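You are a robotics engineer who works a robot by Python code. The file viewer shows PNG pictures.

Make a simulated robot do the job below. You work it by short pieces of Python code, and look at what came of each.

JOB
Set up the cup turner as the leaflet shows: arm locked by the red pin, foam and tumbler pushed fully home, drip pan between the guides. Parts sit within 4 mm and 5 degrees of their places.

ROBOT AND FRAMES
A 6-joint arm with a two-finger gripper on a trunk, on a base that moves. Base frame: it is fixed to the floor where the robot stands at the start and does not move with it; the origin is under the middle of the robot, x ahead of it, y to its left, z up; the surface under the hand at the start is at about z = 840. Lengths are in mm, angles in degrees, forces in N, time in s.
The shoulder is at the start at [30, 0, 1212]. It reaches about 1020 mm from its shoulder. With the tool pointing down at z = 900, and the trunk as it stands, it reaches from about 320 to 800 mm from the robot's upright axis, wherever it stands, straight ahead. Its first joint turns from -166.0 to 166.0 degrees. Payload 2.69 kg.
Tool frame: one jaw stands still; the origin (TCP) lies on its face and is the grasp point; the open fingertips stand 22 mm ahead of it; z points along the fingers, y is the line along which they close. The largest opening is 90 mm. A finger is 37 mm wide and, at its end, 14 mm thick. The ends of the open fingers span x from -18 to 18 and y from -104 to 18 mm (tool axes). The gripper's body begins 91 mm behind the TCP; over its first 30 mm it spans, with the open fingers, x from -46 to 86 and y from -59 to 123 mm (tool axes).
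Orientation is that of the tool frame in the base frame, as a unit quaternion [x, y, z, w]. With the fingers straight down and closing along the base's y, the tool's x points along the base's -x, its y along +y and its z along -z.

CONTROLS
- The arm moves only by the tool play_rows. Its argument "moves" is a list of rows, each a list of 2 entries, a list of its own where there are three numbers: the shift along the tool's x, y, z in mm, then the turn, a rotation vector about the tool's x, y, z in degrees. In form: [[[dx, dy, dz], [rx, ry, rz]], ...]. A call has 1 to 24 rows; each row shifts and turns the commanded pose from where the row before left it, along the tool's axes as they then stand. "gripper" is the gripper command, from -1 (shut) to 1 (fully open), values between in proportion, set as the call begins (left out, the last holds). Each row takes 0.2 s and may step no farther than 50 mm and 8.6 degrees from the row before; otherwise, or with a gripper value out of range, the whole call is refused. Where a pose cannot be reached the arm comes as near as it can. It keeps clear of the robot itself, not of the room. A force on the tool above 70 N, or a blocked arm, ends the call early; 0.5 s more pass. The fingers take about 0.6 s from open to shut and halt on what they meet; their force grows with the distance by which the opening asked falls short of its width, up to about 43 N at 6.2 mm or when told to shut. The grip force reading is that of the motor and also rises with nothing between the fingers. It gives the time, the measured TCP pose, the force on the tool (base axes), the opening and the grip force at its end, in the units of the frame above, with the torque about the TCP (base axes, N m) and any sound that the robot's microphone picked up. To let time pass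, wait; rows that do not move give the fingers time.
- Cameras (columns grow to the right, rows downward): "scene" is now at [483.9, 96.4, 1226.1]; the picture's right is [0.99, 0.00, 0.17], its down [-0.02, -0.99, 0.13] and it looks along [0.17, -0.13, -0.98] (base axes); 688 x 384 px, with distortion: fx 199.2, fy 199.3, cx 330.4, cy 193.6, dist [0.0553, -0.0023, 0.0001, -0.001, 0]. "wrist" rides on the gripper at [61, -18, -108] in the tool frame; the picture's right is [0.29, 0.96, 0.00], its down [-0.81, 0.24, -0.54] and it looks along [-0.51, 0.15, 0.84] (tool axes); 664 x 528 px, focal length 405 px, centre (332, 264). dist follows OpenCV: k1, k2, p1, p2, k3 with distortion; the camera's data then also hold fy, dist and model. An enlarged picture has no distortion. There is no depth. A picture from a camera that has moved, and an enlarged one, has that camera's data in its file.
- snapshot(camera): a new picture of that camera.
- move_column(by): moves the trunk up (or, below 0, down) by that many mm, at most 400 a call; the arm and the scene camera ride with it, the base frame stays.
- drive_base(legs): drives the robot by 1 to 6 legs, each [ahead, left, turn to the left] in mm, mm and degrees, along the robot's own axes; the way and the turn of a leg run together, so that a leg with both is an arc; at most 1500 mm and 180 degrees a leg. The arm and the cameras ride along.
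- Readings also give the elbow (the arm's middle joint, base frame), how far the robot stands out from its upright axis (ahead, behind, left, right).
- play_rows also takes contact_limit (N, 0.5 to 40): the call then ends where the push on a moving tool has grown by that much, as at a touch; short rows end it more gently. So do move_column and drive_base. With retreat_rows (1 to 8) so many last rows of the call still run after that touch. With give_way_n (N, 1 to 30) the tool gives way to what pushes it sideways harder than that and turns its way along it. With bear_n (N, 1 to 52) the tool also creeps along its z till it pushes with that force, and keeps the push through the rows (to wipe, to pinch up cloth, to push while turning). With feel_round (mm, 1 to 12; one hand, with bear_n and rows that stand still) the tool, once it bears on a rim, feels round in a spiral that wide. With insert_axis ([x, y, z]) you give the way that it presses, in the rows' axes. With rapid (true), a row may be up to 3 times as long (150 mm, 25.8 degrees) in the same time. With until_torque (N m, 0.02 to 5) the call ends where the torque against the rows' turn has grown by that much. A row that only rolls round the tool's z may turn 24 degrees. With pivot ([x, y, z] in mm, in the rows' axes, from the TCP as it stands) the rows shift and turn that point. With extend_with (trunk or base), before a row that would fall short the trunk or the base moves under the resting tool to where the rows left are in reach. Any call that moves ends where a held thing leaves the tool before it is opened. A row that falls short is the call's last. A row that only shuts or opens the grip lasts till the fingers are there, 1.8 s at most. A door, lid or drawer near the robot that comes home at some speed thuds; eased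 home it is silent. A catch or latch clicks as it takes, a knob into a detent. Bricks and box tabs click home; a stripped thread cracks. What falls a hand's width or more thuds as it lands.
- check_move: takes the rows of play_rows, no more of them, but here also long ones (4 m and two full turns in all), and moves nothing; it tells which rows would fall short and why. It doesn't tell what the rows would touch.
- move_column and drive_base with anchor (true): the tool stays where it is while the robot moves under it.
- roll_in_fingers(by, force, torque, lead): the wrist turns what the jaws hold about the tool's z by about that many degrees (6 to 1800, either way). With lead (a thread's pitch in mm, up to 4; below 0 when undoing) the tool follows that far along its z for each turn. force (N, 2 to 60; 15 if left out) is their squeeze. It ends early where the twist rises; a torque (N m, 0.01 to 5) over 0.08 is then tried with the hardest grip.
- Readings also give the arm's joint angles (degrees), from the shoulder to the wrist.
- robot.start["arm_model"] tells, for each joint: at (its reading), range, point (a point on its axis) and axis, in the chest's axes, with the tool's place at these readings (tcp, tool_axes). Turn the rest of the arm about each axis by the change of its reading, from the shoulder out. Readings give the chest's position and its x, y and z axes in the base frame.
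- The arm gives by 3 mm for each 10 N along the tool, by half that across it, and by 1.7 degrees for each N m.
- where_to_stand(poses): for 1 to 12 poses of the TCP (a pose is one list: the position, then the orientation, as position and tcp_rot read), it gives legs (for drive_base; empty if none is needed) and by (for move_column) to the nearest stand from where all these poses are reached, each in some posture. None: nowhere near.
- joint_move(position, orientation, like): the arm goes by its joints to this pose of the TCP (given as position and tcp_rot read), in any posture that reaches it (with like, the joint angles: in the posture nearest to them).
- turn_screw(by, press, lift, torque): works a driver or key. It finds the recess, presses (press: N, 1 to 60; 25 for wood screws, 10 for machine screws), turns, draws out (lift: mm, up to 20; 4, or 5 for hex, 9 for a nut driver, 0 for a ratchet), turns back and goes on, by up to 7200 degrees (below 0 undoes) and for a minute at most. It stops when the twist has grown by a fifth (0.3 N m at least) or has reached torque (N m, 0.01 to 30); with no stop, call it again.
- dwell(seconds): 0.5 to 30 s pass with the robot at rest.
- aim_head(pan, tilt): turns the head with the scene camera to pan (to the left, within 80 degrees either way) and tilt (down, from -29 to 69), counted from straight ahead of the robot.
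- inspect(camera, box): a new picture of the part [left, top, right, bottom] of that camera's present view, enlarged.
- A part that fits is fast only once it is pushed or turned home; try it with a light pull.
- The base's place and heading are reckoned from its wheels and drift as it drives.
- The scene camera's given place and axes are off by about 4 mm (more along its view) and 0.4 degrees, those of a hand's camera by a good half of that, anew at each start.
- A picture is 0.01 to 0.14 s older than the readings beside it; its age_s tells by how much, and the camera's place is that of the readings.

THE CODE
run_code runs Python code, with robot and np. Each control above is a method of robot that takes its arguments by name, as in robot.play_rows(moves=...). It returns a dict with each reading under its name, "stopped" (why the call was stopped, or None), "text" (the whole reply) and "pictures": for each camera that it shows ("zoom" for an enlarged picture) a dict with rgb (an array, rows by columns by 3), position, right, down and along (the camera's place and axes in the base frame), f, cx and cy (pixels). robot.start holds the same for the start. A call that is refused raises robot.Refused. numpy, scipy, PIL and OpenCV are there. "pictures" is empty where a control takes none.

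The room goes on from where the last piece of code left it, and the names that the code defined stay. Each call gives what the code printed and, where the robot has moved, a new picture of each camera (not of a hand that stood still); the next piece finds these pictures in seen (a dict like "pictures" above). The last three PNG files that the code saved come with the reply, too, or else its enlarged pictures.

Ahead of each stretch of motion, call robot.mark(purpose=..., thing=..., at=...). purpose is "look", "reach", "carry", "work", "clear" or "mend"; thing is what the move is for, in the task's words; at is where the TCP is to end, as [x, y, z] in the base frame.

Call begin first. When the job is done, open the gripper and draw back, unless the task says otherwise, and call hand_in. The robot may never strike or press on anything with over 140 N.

Request:
begin()

```text
The code runs in /workdir/runs/start0.
clock: 0.0
position: [468.1, -6.6, 1155.1]
tcp_rot: [0.0, 1.0, 0.0, -0.001]
wrist_force: [0.2, 0.3, -0.1]
moment: [-0.02, 0.0, 0.0]
gripper_width: 90.1
grasp_force: 0.0
joint angles: [0.9, 11.6, 0.0, 117.7, 0.0, 50.6, -0.9]
elbow: [151.1, -0.8, 1603.0]
trunk travel left (down, up): [-281.0, 259.0]
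robot x, y, heading: [-2.0, 0.6, -0.2]
stands out: [527.0, 270.0, 270.0, 270.0]
chest position: [2.8, 0.4, 1211.2]
chest axes: [[1.0, 0.0, -0.0023], [0.0, 1.0, 0.0], [0.0023, 0.0, 1.0]]
head pan, tilt: [-9.9, 7.3]
at 0 s; pictures: scene, wrist
```

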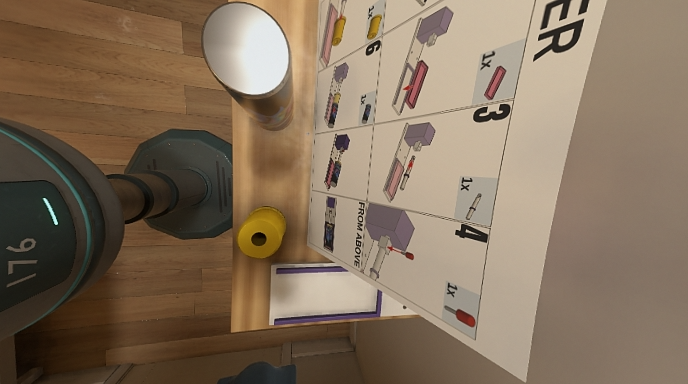

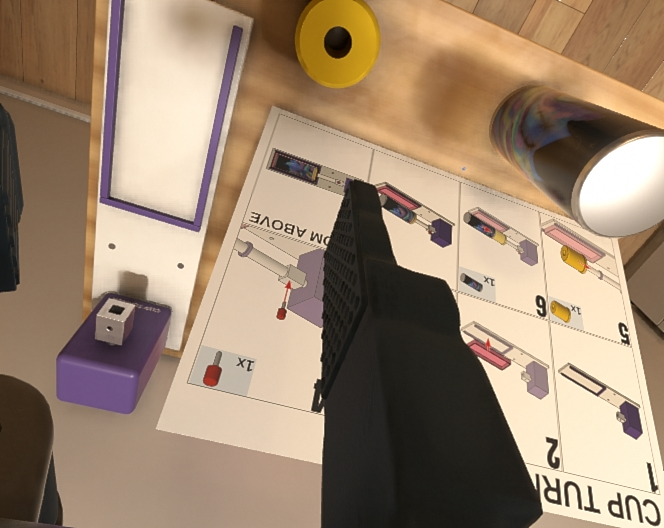

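```python
from PIL import Image
import cv2
print(robot.start.keys())
print(robot.start['arm_model'])
for k,v in robot.start['pictures'].items():
    print(k,{a:b for a,b in v.items() if a!='rgb'})
r=robot.inspect(camera='scene',box=[300,0,620,384])
print(r['text'])
z=r['pictures']['zoom']
print(z['rgb'].shape)
Image.fromarray(np.rot90(z['rgb'],1).copy()).save('a.png')
```

```text
dict_keys(['stopped', 'text', 'clock', 'position', 'tcp_rot', 'wrist_force', 'moment', 'gripper_width', 'grasp_force', 'joint angles', 'elbow', 'trunk travel left (down, up)', 'robot x, y, heading', 'stands out', 'chest position', 'chest axes', 'head pan, tilt', 'pictures', 'arm_model'])
{'at': [0.89, 11.57, 0.0, 117.72, -0.01, 50.63, -0.89], 'range': [[-164.0, 164.0], [-84.0, 118.0], [0.0, 0.0], [2.0, 147.0], [-164.0, 164.0], [-115.0, 115.0], [-172.0, 172.0]], 'point': [[27.6, 0.1, -172.4], [27.2, 0.1, 0.7], [51.3, -0.3, 120.0], [146.4, -1.8, 390.4], [264.2, -3.6, 345.4], [461.6, -6.7, 184.6], [461.9, -6.7, 114.6]], 'axis': [[0.0023, 0.0, -1.0], [0.0155, 0.9999, 0.0], [0.0, 0.0, 0.0], [0.0155, 0.9999, 0.0], [0.7752, -0.012, -0.6316], [0.0154, 0.9999, -0.0001], [0.0036, -0.0001, -1.0]], 'slides': [False, False, False, False, False, False, False], 'tcp': [462.5, -6.7, -53.4], 'tool_axes': [[-1.0, -0.0001, -0.0036], [-0.0001, 1.0, -0.0001], [0.0036, -0.0001, -1.0]]}
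scene {'position': array([ 483.9,   96.4, 1226.1]), 'right': array([9.854e-01, 1.000e-04, 1.704e-01]), 'down': array([-0.0216, -0.9919,  0.1255]), 'along': array([ 0.169 , -0.1273, -0.9774]), 'f': 199.2, 'cx': 330.4, 'cy': 193.6, 'fy': 199.3, 'dist': array([ 0.0553, -0.0023,  0.0001, -0.001 ,  0.    ]), 'model': 'radial', 'age_s': 0.049}
wrist {'position': array([ 406.8,  -24.8, 1264.2]), 'right': array([-0.288 ,  0.9577,  0.0022]), 'down': array([0.8092, 0.2421, 0.5355]), 'along': array([ 0.5122,  0.1561, -0.8446]), 'f': 405.1, 'cx': 332.0, 'cy': 264.0, 'age_s': 0.029}
1.04 times; it has an f, cx and cy of its own
(382, 688, 3)
at 0 s; pictures: a.png
```

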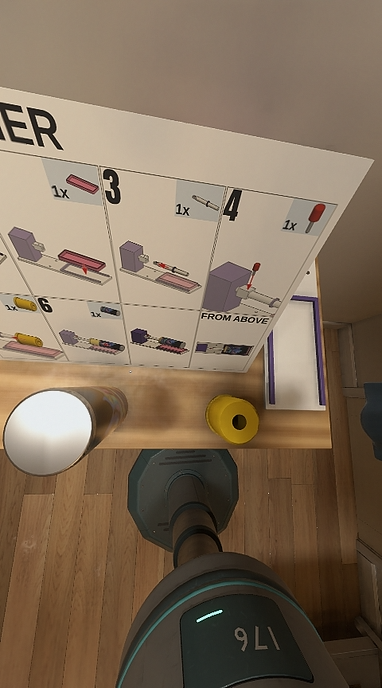

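```python
def zoom(cam,box,name=None,rot=0):
    r=robot.inspect(camera=cam,box=box)
    z=r['pictures']['zoom']
    print(r['text'],z['rgb'].shape)
    if name: Image.fromarray(np.rot90(z['rgb'],rot).copy()).save(name)
    return z
z1=zoom('scene',[370,90,510,230],'a.png',1)
z2=zoom('scene',[350,190,490,330],'b.png',1)
z3=zoom('scene',[370,0,510,130],'c.png',1)
```

```text
2.77 times; it has an f, cx and cy of its own (382, 688, 3)
2.80 times; it has an f, cx and cy of its own (382, 688, 3)
3.09 times; it has an f, cx and cy of its own (382, 688, 3)
at 0 s; pictures: a.png, b.png, c.png
```

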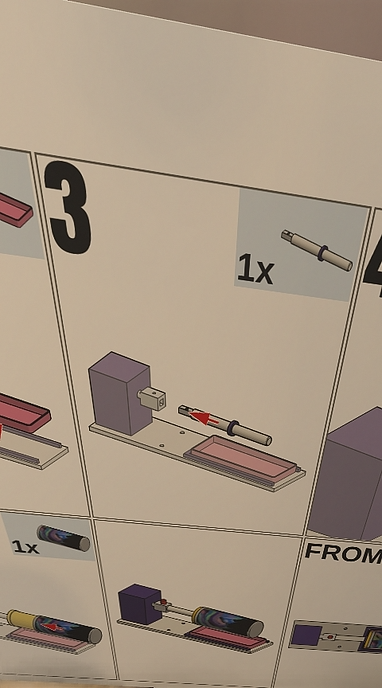

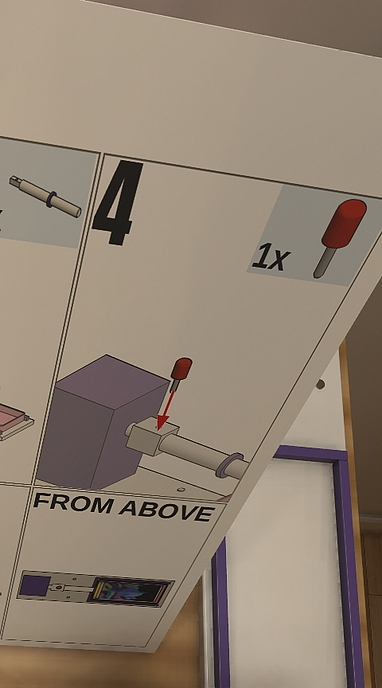

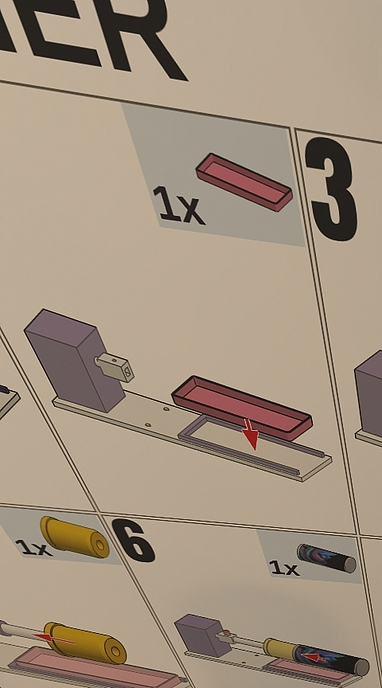

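```python
z1=zoom('wrist',[255,130,385,230],'a.png',2)
z2=zoom('wrist',[365,165,475,260],'b.png',2)
z3=zoom('wrist',[450,190,630,340],'c.png',2)
```

```text
5.11 times; it has an f, cx and cy of its own (528, 664, 3)
5.56 times; it has an f, cx and cy of its own (528, 664, 3)
3.52 times; it has an f, cx and cy of its own (528, 664, 3)
at 0 s; pictures: a.png, b.png, c.png
```

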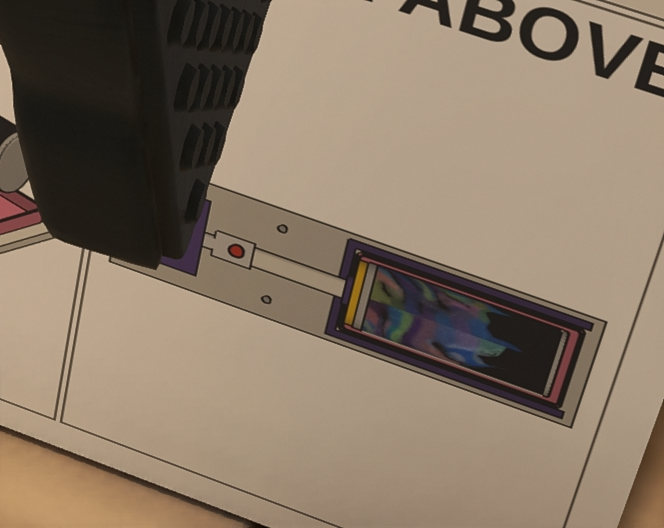

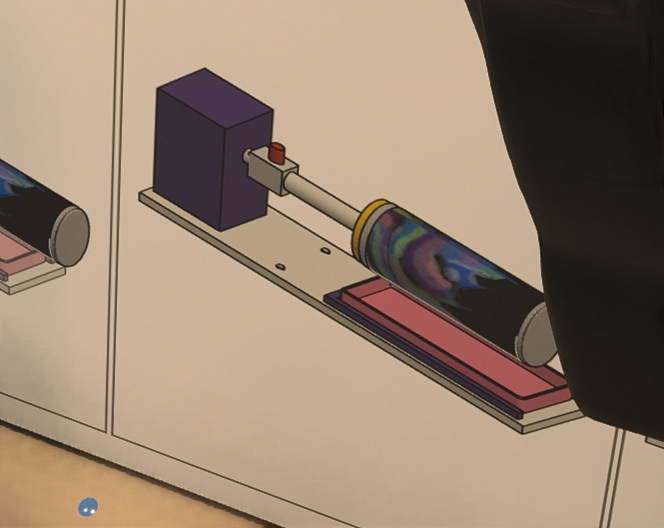

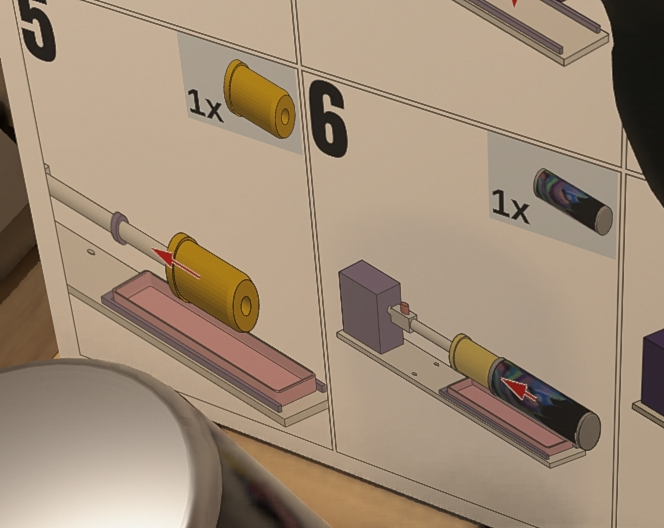

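```python
robot.mark(purpose='look',thing='drip pan, arm and red pin',at=[468,-7,1155])
r=robot.aim_head(pan=-5,tilt=-29)
print(r['text'])
for k,v in r['pictures'].items():
    print(k,{a:b for a,b in v.items() if a!='rgb'})
```

```text
clock: 1.4
position: [468.3, -6.7, 1155.0]
tcp_rot: [0.0, 1.0, 0.0, -0.001]
wrist_force: [0.3, 0.1, 0.1]
moment: [-0.03, 0.0, 0.0]
gripper_width: 90.1
grasp_force: 0.0
joint angles: [0.9, 11.6, 0.0, 117.7, 0.0, 50.7, -0.9]
elbow: [150.2, -2.2, 1602.0]
trunk travel left (down, up): [-281.0, 259.0]
robot x, y, heading: [-2.0, 0.6, -0.2]
stands out: [519.0, 270.0, 270.0, 270.0]
chest position: [2.8, 0.5, 1211.2]
chest axes: [[1.0, 0.0, -0.0023], [0.0, 1.0, 0.0], [0.0023, 0.0, 1.0]]
head pan, tilt: [-5.1, -28.6]
at 1 s; pictures: scene, wrist
```

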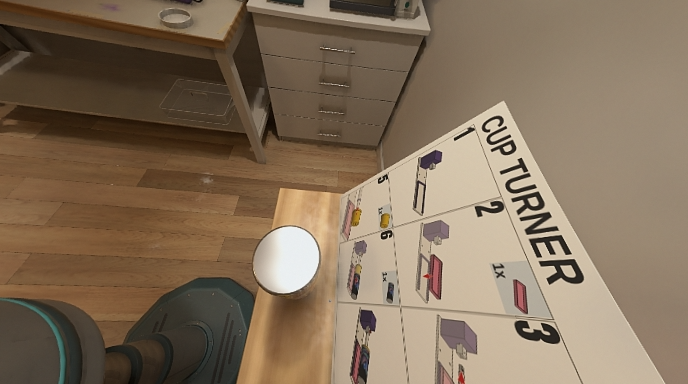

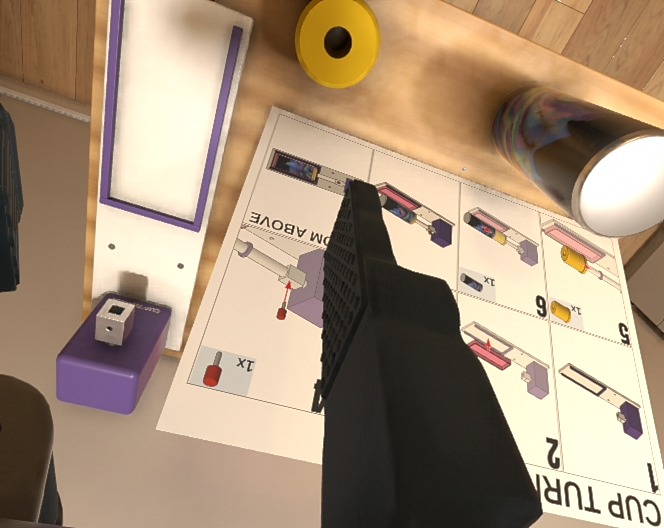

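```python
def caminfo(v): return {a:b for a,b in v.items() if a!='rgb'}
print(caminfo(seen['scene']))
S1=seen['scene']; W0=seen['wrist']; S0=robot.start['pictures']['scene']
z1=zoom('scene',[0,0,260,140],'a.png',0)
z2=zoom('scene',[230,0,450,130],'b.png',0)
z3=zoom('scene',[380,120,500,240],'c.png',1)
```

```text
{'position': array([ 474.2,  148.8, 1250.4]), 'right': array([9.963e-01, 1.000e-04, 8.630e-02]), 'down': array([ 0.0414, -0.878 , -0.4768]), 'along': array([ 0.0757,  0.4786, -0.8748]), 'f': 199.2, 'cx': 330.4, 'cy': 193.6, 'fy': 199.3, 'dist': array([ 0.0553, -0.0023,  0.0001, -0.001 ,  0.    ]), 'model': 'radial', 'age_s': 0.04}
2.81 times; it has an f, cx and cy of its own (382, 688, 3)
3.11 times; it has an f, cx and cy of its own (382, 688, 3)
3.21 times; it has an f, cx and cy of its own (382, 688, 3)
at 1 s; pictures: a.png, b.png, c.png
```

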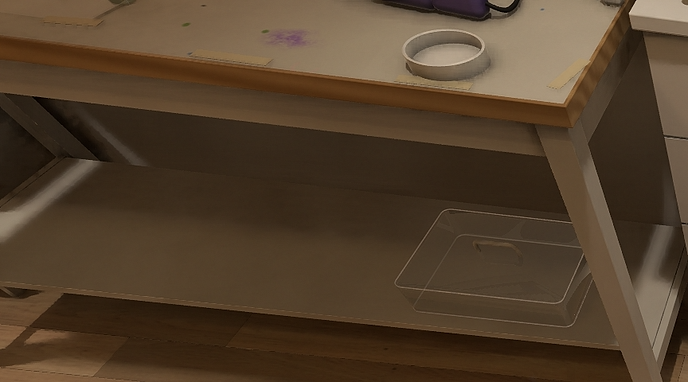

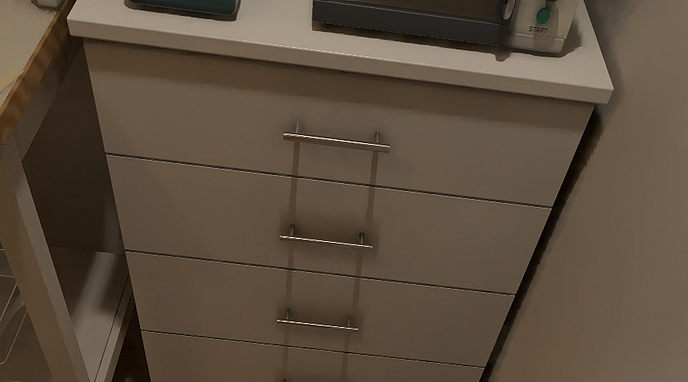

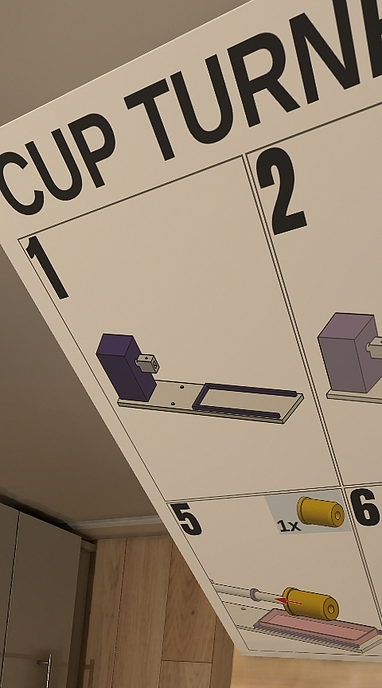

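```python
from scipy.spatial.transform import Rotation as Rot
np.set_printoptions(precision=2,suppress=True)
def ray(c,u,v):
    x=(u-c['cx'])/c['f']; y=(v-c['cy'])/c.get('fy',c['f'])
    if c.get('dist') is not None:
        K=np.array([[c['f'],0,c['cx']],[0,c.get('fy',c['f']),c['cy']],[0,0,1]])
        p=cv2.undistortPointsIter(np.array([[[u,v]]],float),K,np.array(c['dist']),None,None,(3,100,1e-9))[0,0]
        x,y=p
    d=x*np.array(c['right'])+y*np.array(c['down'])+np.array(c['along'])
    return np.array(c['position'],float),d/np.linalg.norm(d)
def onz(c,u,v,z):
    o,d=ray(c,u,v); return o+d*(z-o[2])/d[2]
def tri(*obs):
    A=np.zeros((3,3));b=np.zeros(3);R=[]
    for c,u,v in obs:
        o,d=ray(c,u,v);M=np.eye(3)-np.outer(d,d);A+=M;b+=M@o;R.append((o,M))
    p=np.linalg.solve(A,b)
    return p,[round(float(np.linalg.norm(M@(p-o))),1) for o,M in R]
def proj(c,p):
    q=np.array(p,float)-c['position']
    x=q@c['right']/(q@c['along']);y=q@c['down']/(q@c['along'])
    if c.get('dist') is not None:
        k1,k2,p1,p2,k3=c['dist'];r2=x*x+y*y;s=1+k1*r2+k2*r2*r2+k3*r2**3
        x,y=x*s+2*p1*x*y+p2*(r2+2*x*x),y*s+p1*(r2+2*y*y)+2*p2*x*y
    return np.array([c['cx']+c['f']*x,c['cy']+c.get('fy',c['f'])*y]).T
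W0=robot.start['pictures']['wrist']
print('leaf BR',tri((S0,307,245),(W0,273,106)))
print('leaf TR',tri((S0,527,381),(W0,157,429)))
print('foam top',tri((S0,259,239),(W0,338,40)))
print('tumb top',tri((S0,245,48),(S1,286,260),(W0,630,186)))
print('guide corner',tri((S0,381,316),(W0,101,202)))
for n,(c,u,v) in dict(tFR=(S0,232,331),tFL=(S1,280,188),lL=(S1,340,194),tBR=(W0,172,355),tBR2=(W0,85,240),tR=(S0,417,316)).items(): print(n,onz(c,u,v,840))
```

```text
leaf BR (array([503.02, -56.23, 840.08]), [0.2, 0.2])
leaf TR (array([ 654.15,  -65.33, 1107.16]), [3.0, 3.0])
foam top (array([425.71, -13.55, 909.61]), [0.1, 0.1])
tumb top (array([ 444.55,  193.85, 1016.64]), [7.2, 3.1, 4.3])
guide corner (array([ 655.48, -216.03,  852.04]), [2.9, 2.9])
tFR [ 359.51 -215.13  840.  ]
tFL [392.2 382.6 840. ]
lL [532.49 373.33 840.  ]
tBR [ 879.29 -122.94  840.  ]
tBR2 [ 716.06 -238.52  840.  ]
tR [ 750.46 -238.24  840.  ]
at 1 s; pictures: none, as the robot has not moved
```

```python
r=robot.aim_head(pan=10,tilt=62)
print(r['text'])
S2=robot.snapshot(camera='scene')['pictures']['scene'];print(caminfo(S2))
```

```text
clock: 3.4
position: [468.3, -6.7, 1154.9]
tcp_rot: [0.0, 1.0, 0.0, -0.001]
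wrist_force: [-0.1, -0.9, -0.4]
moment: [0.01, -0.01, 0.01]
gripper_width: 90.1
grasp_force: 0.1
joint angles: [0.9, 11.6, 0.0, 117.7, 0.0, 50.7, -0.9]
elbow: [150.2, -2.2, 1602.0]
trunk travel left (down, up): [-281.0, 259.0]
robot x, y, heading: [-2.0, 0.6, -0.2]
stands out: [517.0, 270.0, 270.0, 270.0]
chest position: [2.8, 0.5, 1211.2]
chest axes: [[1.0, 0.0, -0.0023], [0.0, 1.0, 0.0], [0.0023, 0.0, 1.0]]
head pan, tilt: [8.8, 55.2]
cut short: leg 1
{'position': array([ 457.1,   22.5, 1246.6]), 'right': array([ 0.99,  0.  , -0.16]), 'down': array([ 0.13, -0.57,  0.81]), 'along': array([-0.09, -0.82, -0.56]), 'f': 199.2, 'cx': 330.4, 'cy': 193.6, 'fy': 199.3, 'dist': array([ 0.06, -0.  ,  0.  , -0.  ,  0.  ]), 'model': 'radial', 'age_s': 0.027}
at 3 s; pictures: scene, wrist
```

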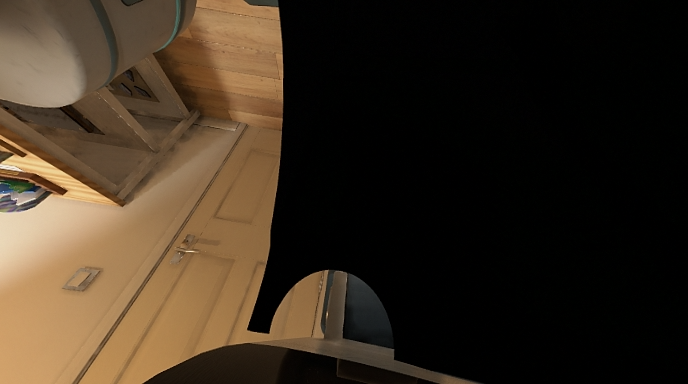

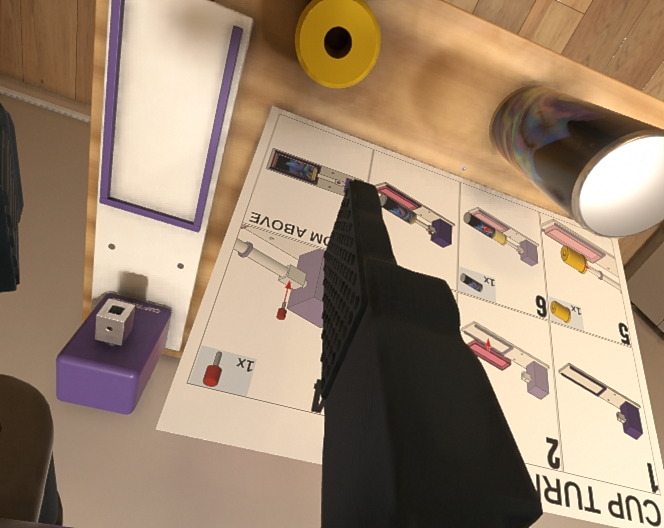

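```python
z1=zoom('scene',[0,60,220,240],'a.png',2)
z1=zoom('wrist',[0,200,330,528],'b.png',2)
```

```text
2.20 times; it has an f, cx and cy of its own (382, 688, 3)
1.61 times; it has an f, cx and cy of its own (528, 664, 3)
at 3 s; pictures: a.png, b.png
```

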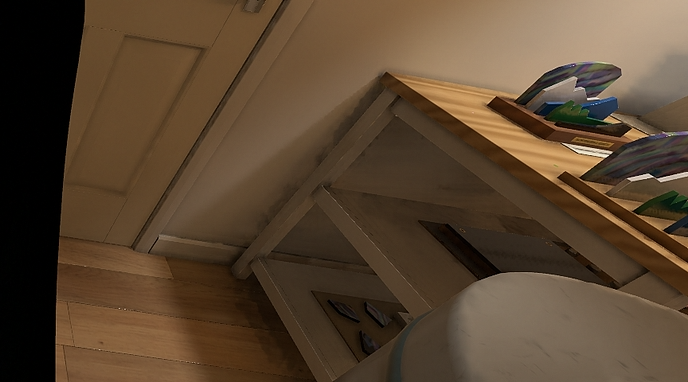

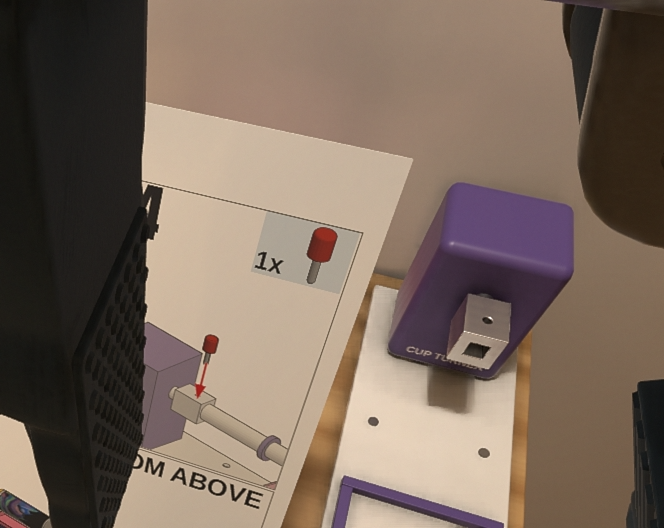

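```python
r=robot.aim_head(pan=65,tilt=-29)
print(r['text'])
S3=robot.snapshot(camera='scene')['pictures']['scene'];print(caminfo(S3))
Image.fromarray(np.rot90(S3['rgb'],-1).copy()).resize((576,1032),Image.LANCZOS).save('a.png')
```

```text
clock: 5.4
position: [468.4, -6.7, 1154.9]
tcp_rot: [0.0, 1.0, 0.0, -0.001]
wrist_force: [0.3, 0.0, 0.2]
moment: [0.0, 0.01, 0.02]
gripper_width: 90.1
grasp_force: 0.0
joint angles: [0.9, 11.6, 0.0, 117.7, 0.0, 50.7, -0.9]
elbow: [150.2, -2.2, 1602.0]
trunk travel left (down, up): [-281.0, 259.0]
robot x, y, heading: [-2.0, 0.6, -0.2]
stands out: [517.0, 270.0, 270.0, 270.0]
chest position: [2.8, 0.5, 1211.2]
chest axes: [[1.0, 0.0, -0.0023], [0.0, 1.0, 0.0], [0.0023, 0.0, 1.0]]
head pan, tilt: [65.1, -28.7]
{'position': array([ 406.6,  148.9, 1289.7]), 'right': array([ 0.42,  0.  , -0.91]), 'down': array([-0.44, -0.88, -0.2 ]), 'along': array([-0.8 ,  0.48, -0.37]), 'f': 199.2, 'cx': 330.4, 'cy': 193.6, 'fy': 199.3, 'dist': array([ 0.06, -0.  ,  0.  , -0.  ,  0.  ]), 'model': 'radial', 'age_s': 0.046}
at 5 s; pictures: scene, wrist, a.png
```

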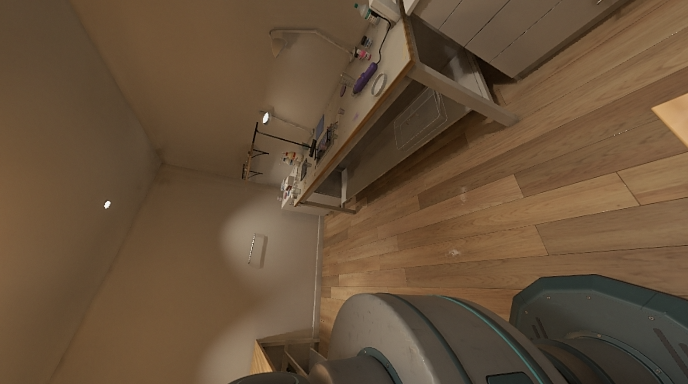

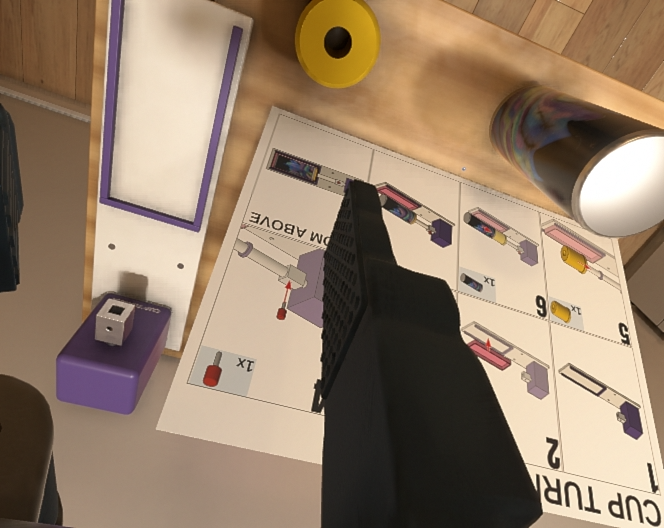

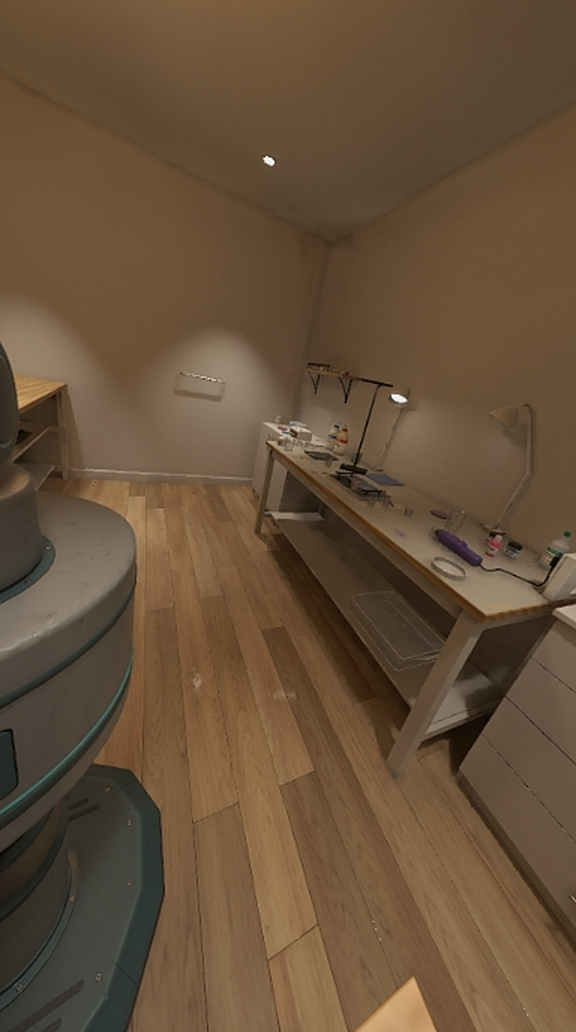

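```python
z1=zoom('scene',[320,0,420,110],'a.png',-1)
z1=zoom('scene',[290,100,360,170],'b.png',-1)
z1=zoom('scene',[260,145,330,215],'c.png',-1)
```

```text
3.71 times; it has an f, cx and cy of its own (382, 688, 3)
5.54 times; it has an f, cx and cy of its own (382, 688, 3)
5.47 times; it has an f, cx and cy of its own (382, 688, 3)
at 5 s; pictures: a.png, b.png, c.png
```

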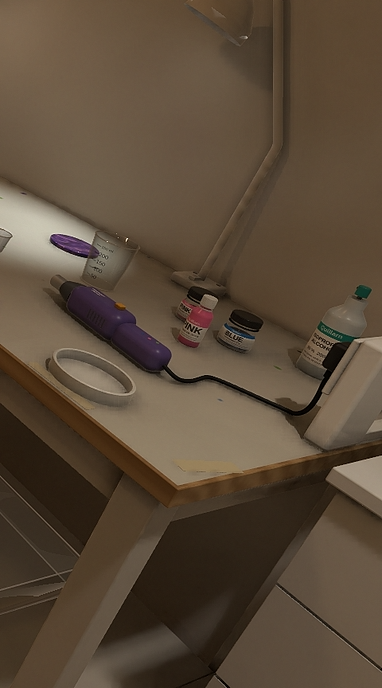

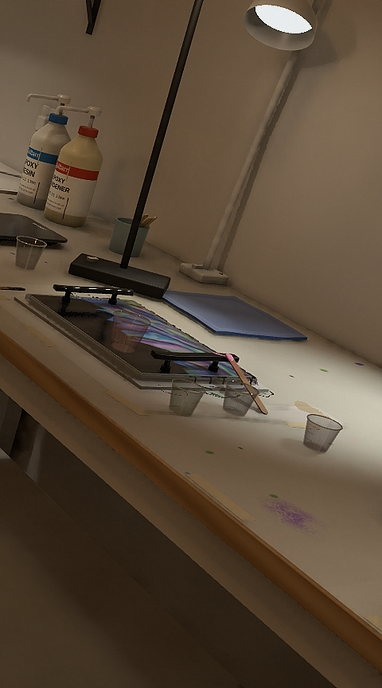

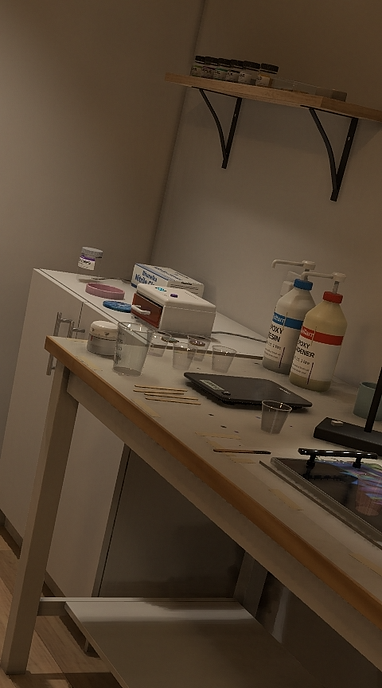

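```python
from scipy.spatial.transform import Slerp
last={'r':r}
def pose(r=None):
    r=r or last['r']
    return np.array(r['position'],float),Rot.from_quat(r['tcp_rot'])
def rows_from(poses,p0,R0):
    rows=[]
    for p,R in poses:
        rows.append([R0.inv().apply(p-p0).round(3).tolist(),np.degrees((R0.inv()*R).as_rotvec()).round(3).tolist()])
        p0,R0=p,R
    return rows
def line(p0,R0,p1,R1,step=40,astep=7.5,ease=True):
    p1=np.array(p1,float)
    d=np.linalg.norm(p1-p0);a=np.degrees((R0.inv()*R1).magnitude())
    n=max(1,int(np.ceil(max(d/step,a/astep))))
    if ease and n>=3:
        w=np.ones(n+1);w[0]=w[-1]=0.5
    else: w=np.ones(n)
    s=np.cumsum(w)/w.sum();s=np.clip(s,0,1)
    sl=Slerp([0,1],Rot.concatenate([R0,R1]))
    return [(p0+(p1-p0)*t,sl(t)) for t in s]
def show(r):
    print('stop',r['stopped'],'| t',r['clock'],'pos',r['position'],'q',r['tcp_rot'],'F',r['wrist_force'],'M',r['moment'],'w',r['gripper_width'],'gf',r['grasp_force'],'\n   J',r['joint angles'],'trunk',r['trunk travel left (down, up)'],'base',r['robot x, y, heading'])
    known=('clock','position','tcp_rot','wrist_force','moment','gripper_width','grasp_force','joint angles','elbow','trunk travel','robot x','stands out','chest','head pan')
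    for l in r['text'].split('\n'):
        if not l.startswith(known): print('   >>',l)
RD=Rot.from_quat([0,1,0,0])
r=robot.aim_head(pan=0,tilt=0);last['r']=r
p0,R0=pose()
rows=rows_from(line(p0,R0,[700,30,1215],RD),p0,R0)
print(robot.check_move(moves=rows)['text'])
robot.mark(purpose='look',thing='drip pan, arm and red pin',at=[700,30,1215])
r=robot.play_rows(moves=rows);last['r']=r;show(r)
print(caminfo(robot.snapshot(camera='scene')['pictures']['scene']))
```

```text
every row is in reach
stop None | t 9.9 pos [699.5, 27.8, 1216.1] q [0.0, 1.0, 0.0, -0.001] F [-0.3, -0.1, 0.4] M [0.0, -0.01, 0.02] w 90.1 gf 0.1 
   J [-2.5, 39.8, 0.0, 62.4, 0.0, 77.7, 2.5] trunk [-281.0, 259.0] base [-2.0, 0.6, -0.2]
   >> joints allow a turn about the tool's z of: [170.0, -170.0]
{'position': array([ 698.4,  143.9, 1288.7]), 'right': array([ 1.,  0., -0.]), 'down': array([ 0., -1., -0.]), 'along': array([-0.,  0., -1.]), 'f': 199.2, 'cx': 330.4, 'cy': 193.6, 'fy': 199.3, 'dist': array([ 0.06, -0.  ,  0.  , -0.  ,  0.  ]), 'model': 'radial', 'age_s': 0.041}
at 10 s; pictures: scene, wrist
```

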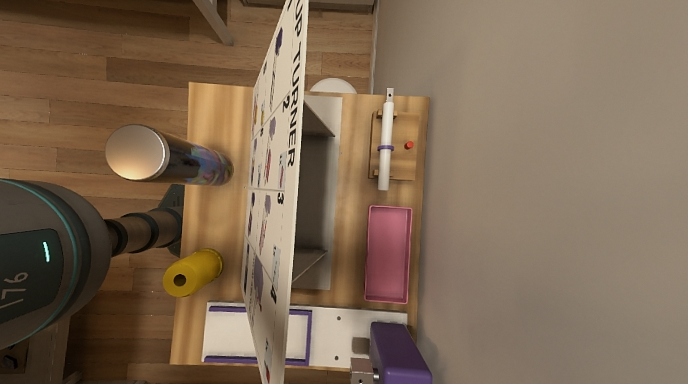

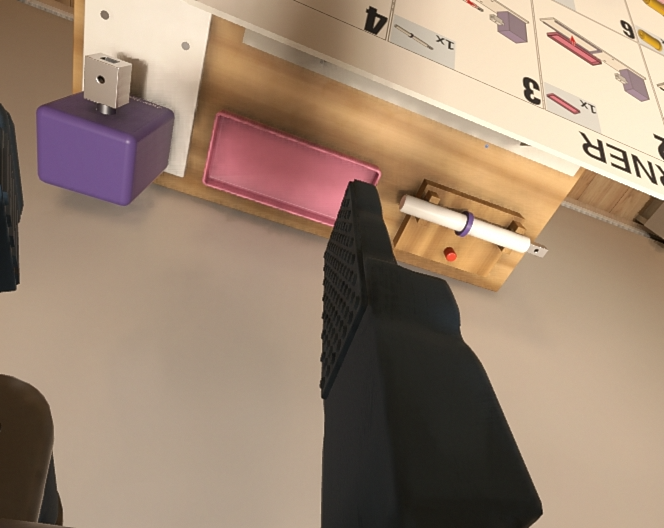

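```python
S4=seen['scene'];W4=seen['wrist']
def zsave(z,name,scale=2,grid=False):
    im=Image.fromarray(z['rgb']).resize((z['rgb'].shape[1]*scale,z['rgb'].shape[0]*scale),Image.BICUBIC); im.save(name)
Zs_arm=zoom('scene',[360,80,430,195]);zsave(Zs_arm,'a.png')
Zw_arm=zoom('wrist',[390,170,560,300]);zsave(Zw_arm,'b.png')
Zs_pan=zoom('scene',[355,198,425,312]);zsave(Zs_pan,'c.png')
Zw_pan=zoom('wrist',[195,100,390,240])
Zw_mot=zoom('wrist',[25,30,200,215])
Zs_mot=zoom('scene',[320,305,440,384])
Zs_guide=zoom('scene',[195,290,325,375])
Zs_foam=zoom('scene',[155,240,230,305])
Zs_tumb=zoom('scene',[100,115,240,195])
Zw_sock=zoom('wrist',[60,40,160,125])
```

```text
3.38 times; it has an f, cx and cy of its own (382, 688, 3)
3.91 times; it has an f, cx and cy of its own (528, 664, 3)
3.42 times; it has an f, cx and cy of its own (382, 688, 3)
3.40 times; it has an f, cx and cy of its own (528, 664, 3)
2.85 times; it has an f, cx and cy of its own (528, 664, 3)
5.16 times; it has an f, cx and cy of its own (382, 688, 3)
4.71 times; it has an f, cx and cy of its own (382, 688, 3)
6.01 times; it has an f, cx and cy of its own (382, 688, 3)
4.87 times; it has an f, cx and cy of its own (382, 688, 3)
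6.21 times; it has an f, cx and cy of its own (528, 664, 3)
at 10 s; pictures: a.png, b.png, c.png
```

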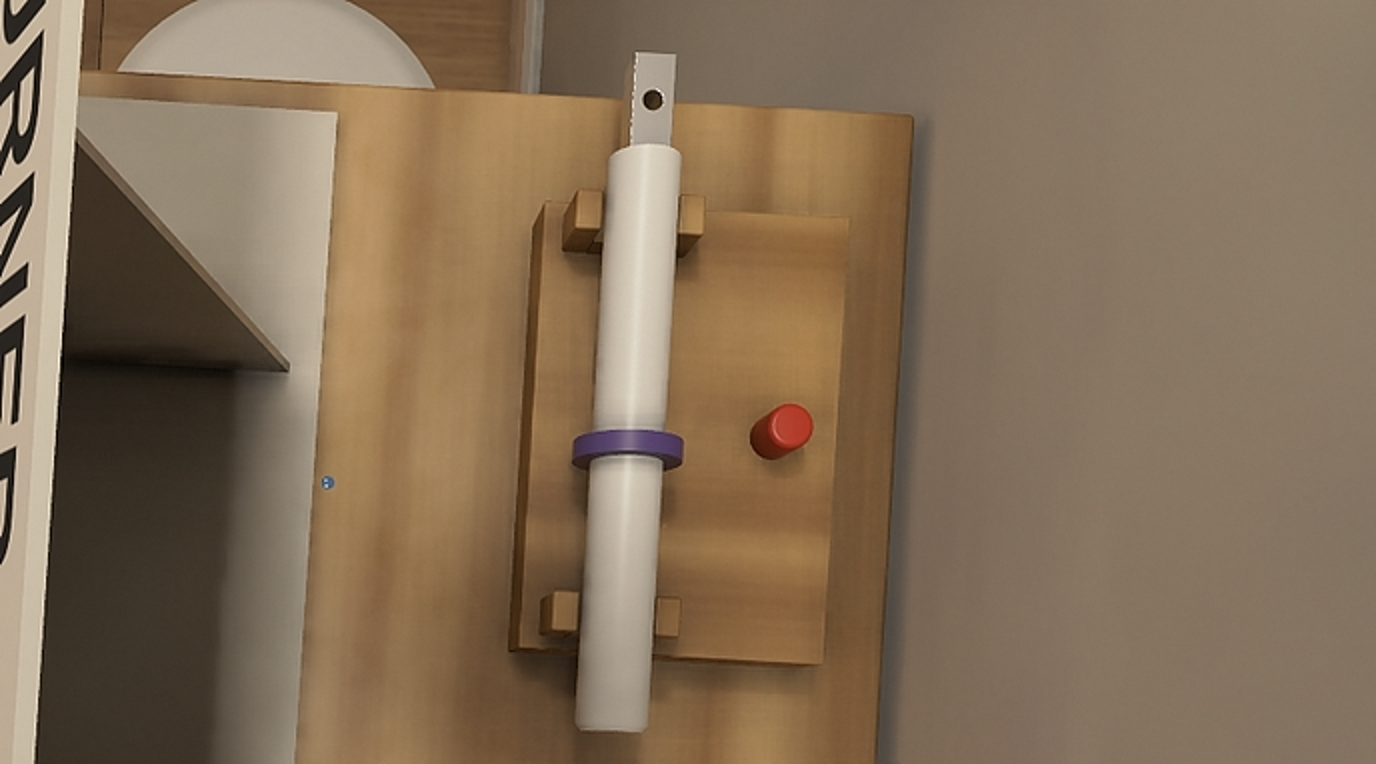

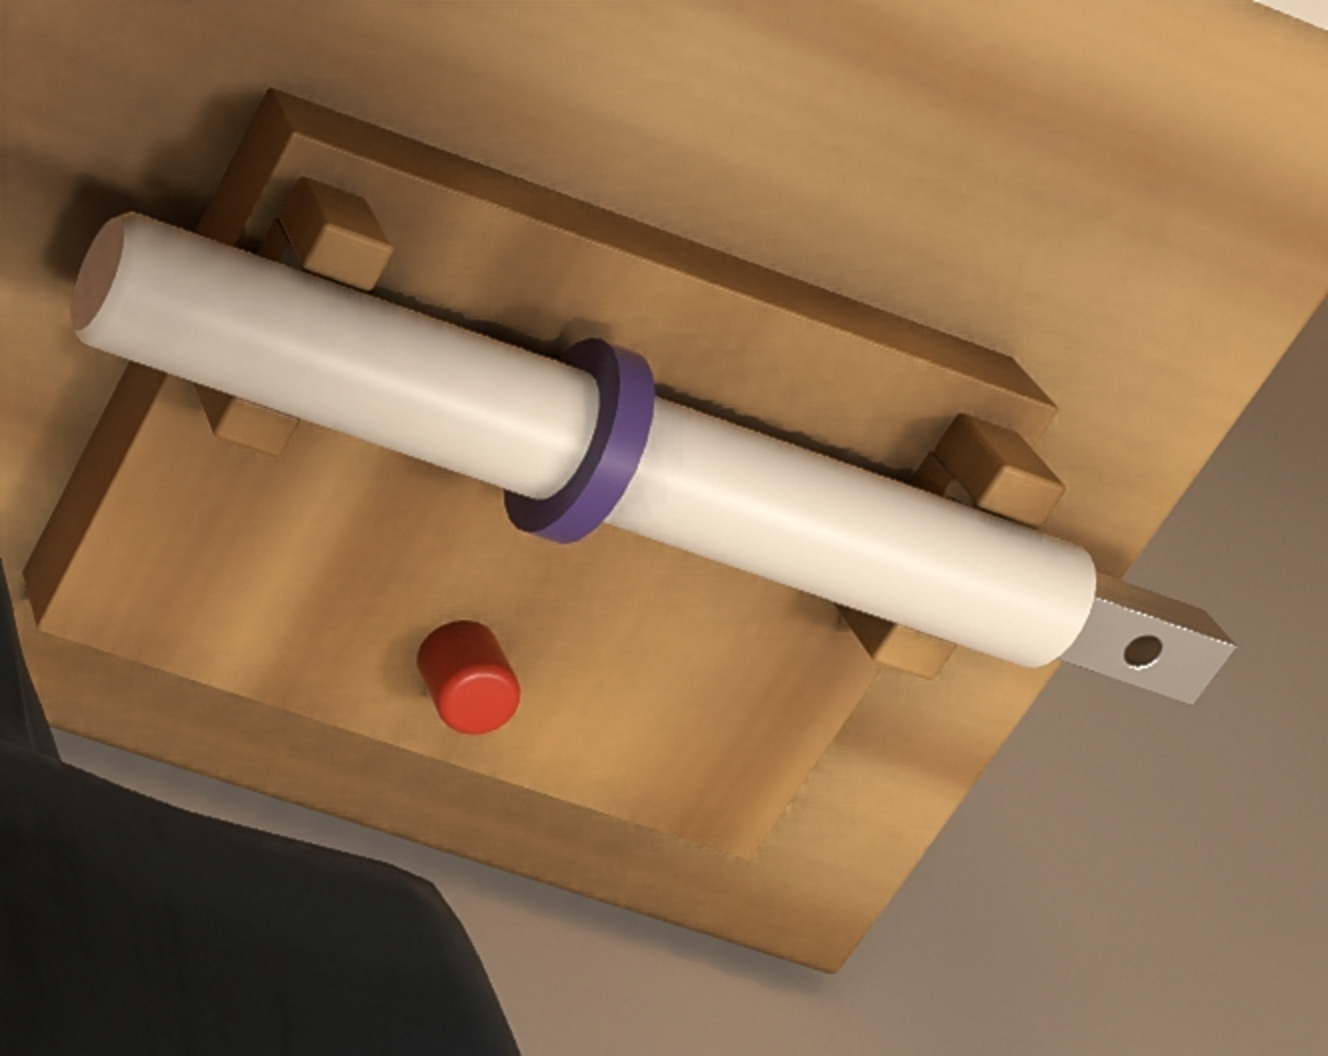

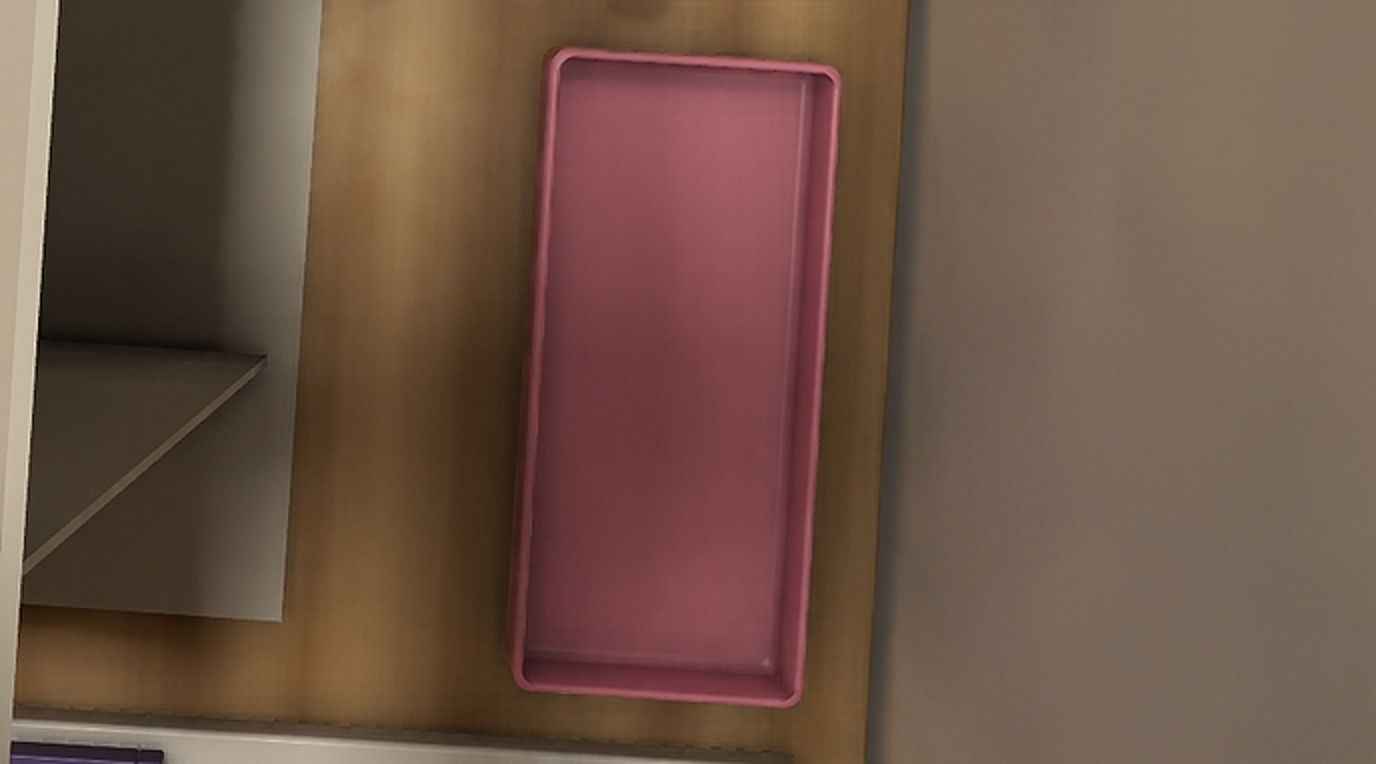

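```python
zsave(Zw_pan,'a.png');zsave(Zs_guide,'b.png');zsave(Zs_mot,'c.png')
```

```text
at 10 s; pictures: a.png, b.png, c.png
```

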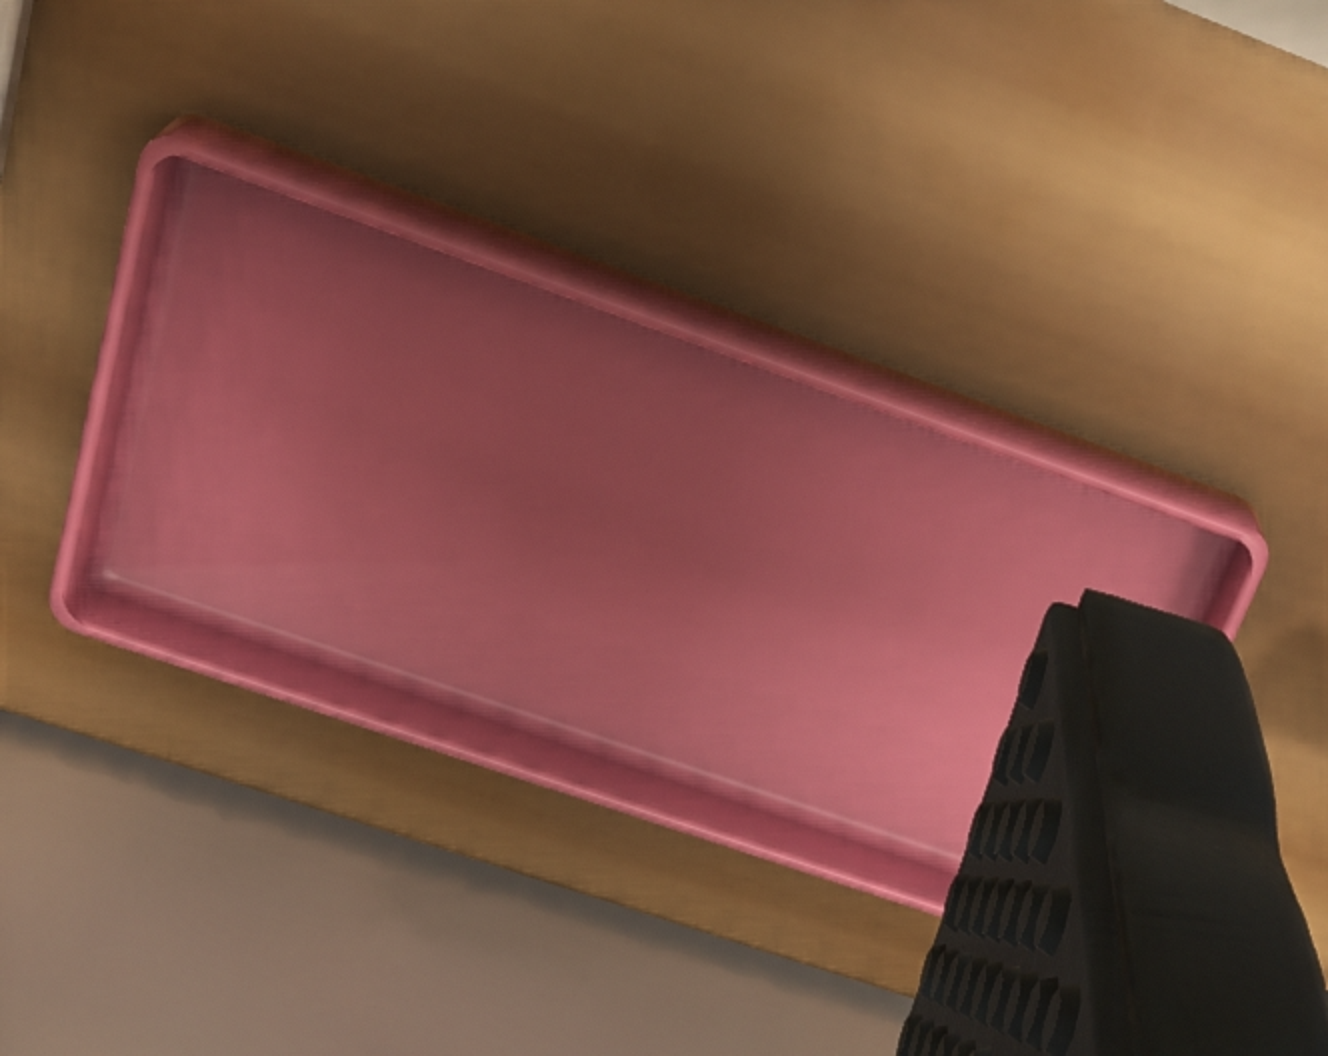

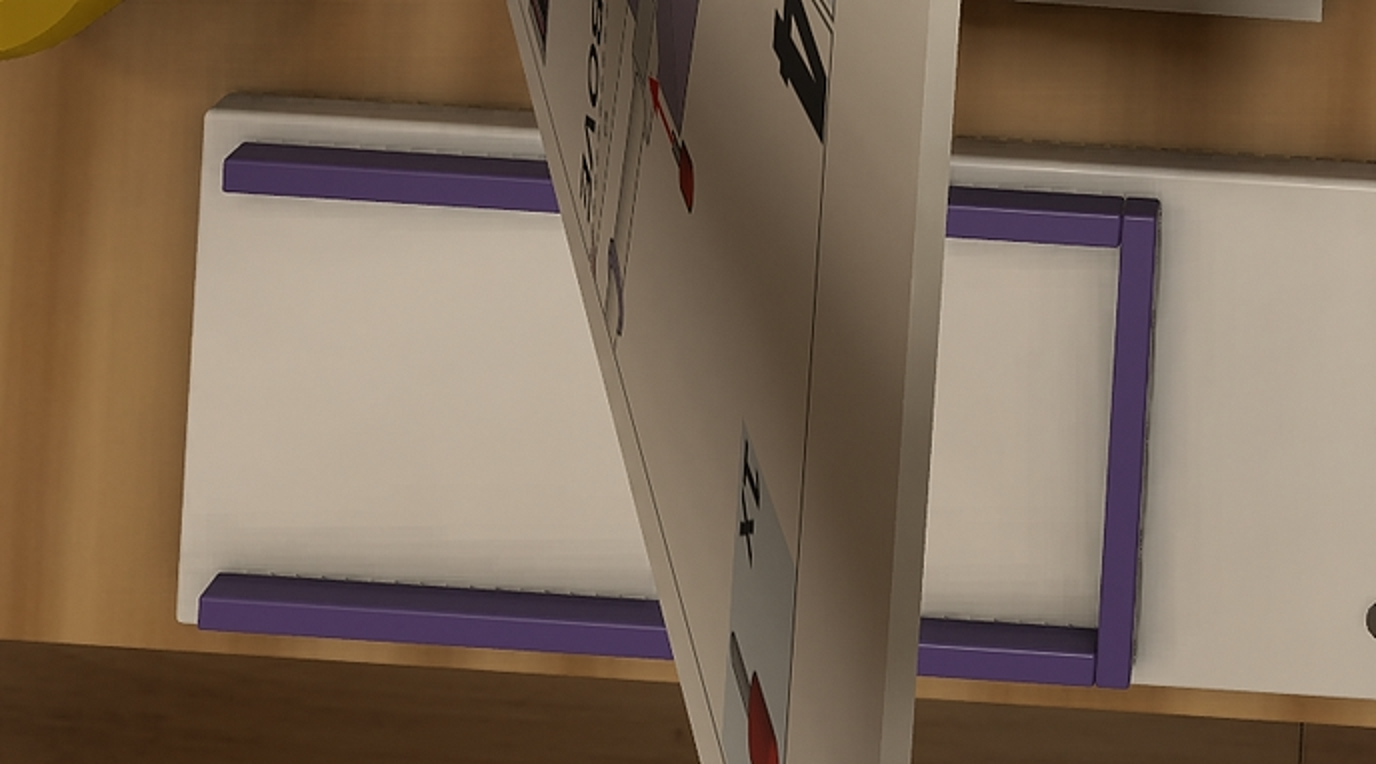

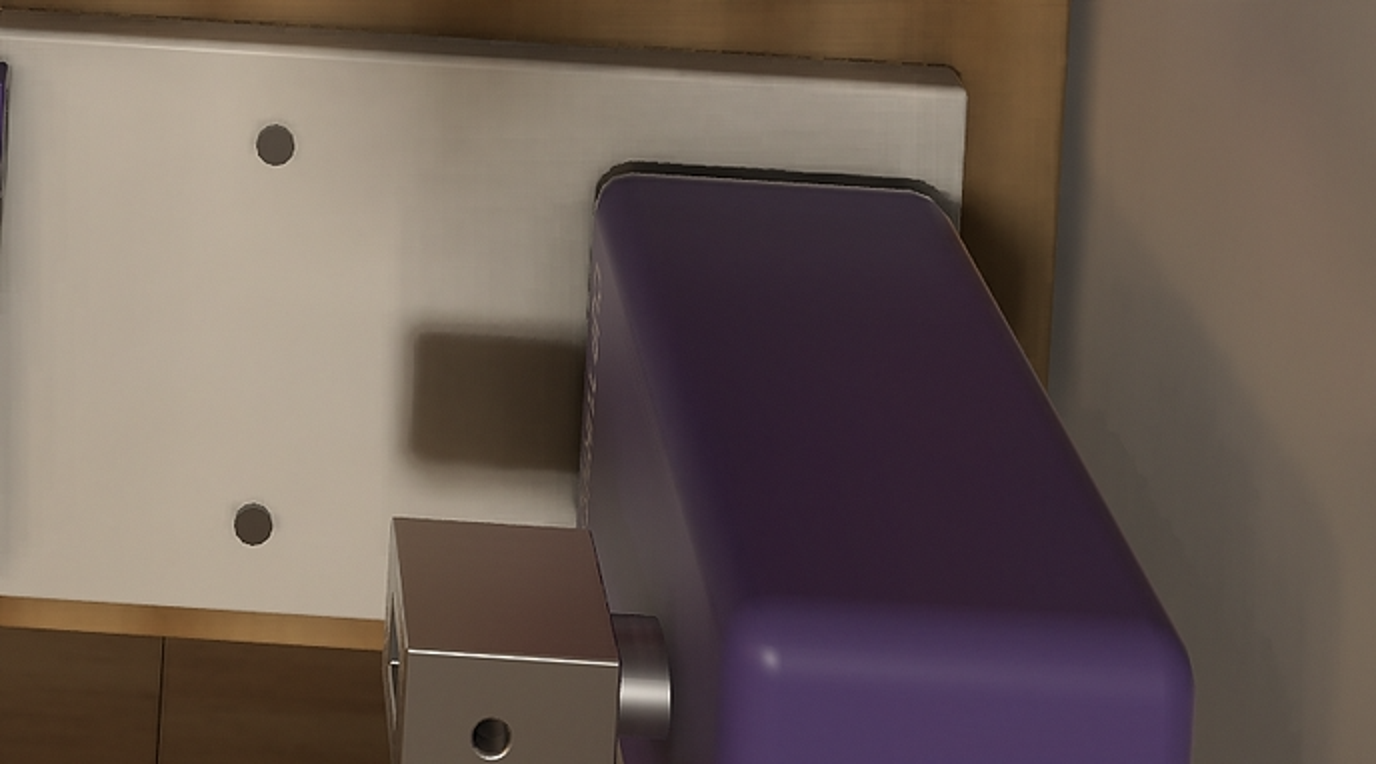

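```python
zsave(Zw_sock,'a.png');zsave(Zs_foam,'b.png');zsave(Zs_tumb,'c.png')
```

```text
at 10 s; pictures: a.png, b.png, c.png
```

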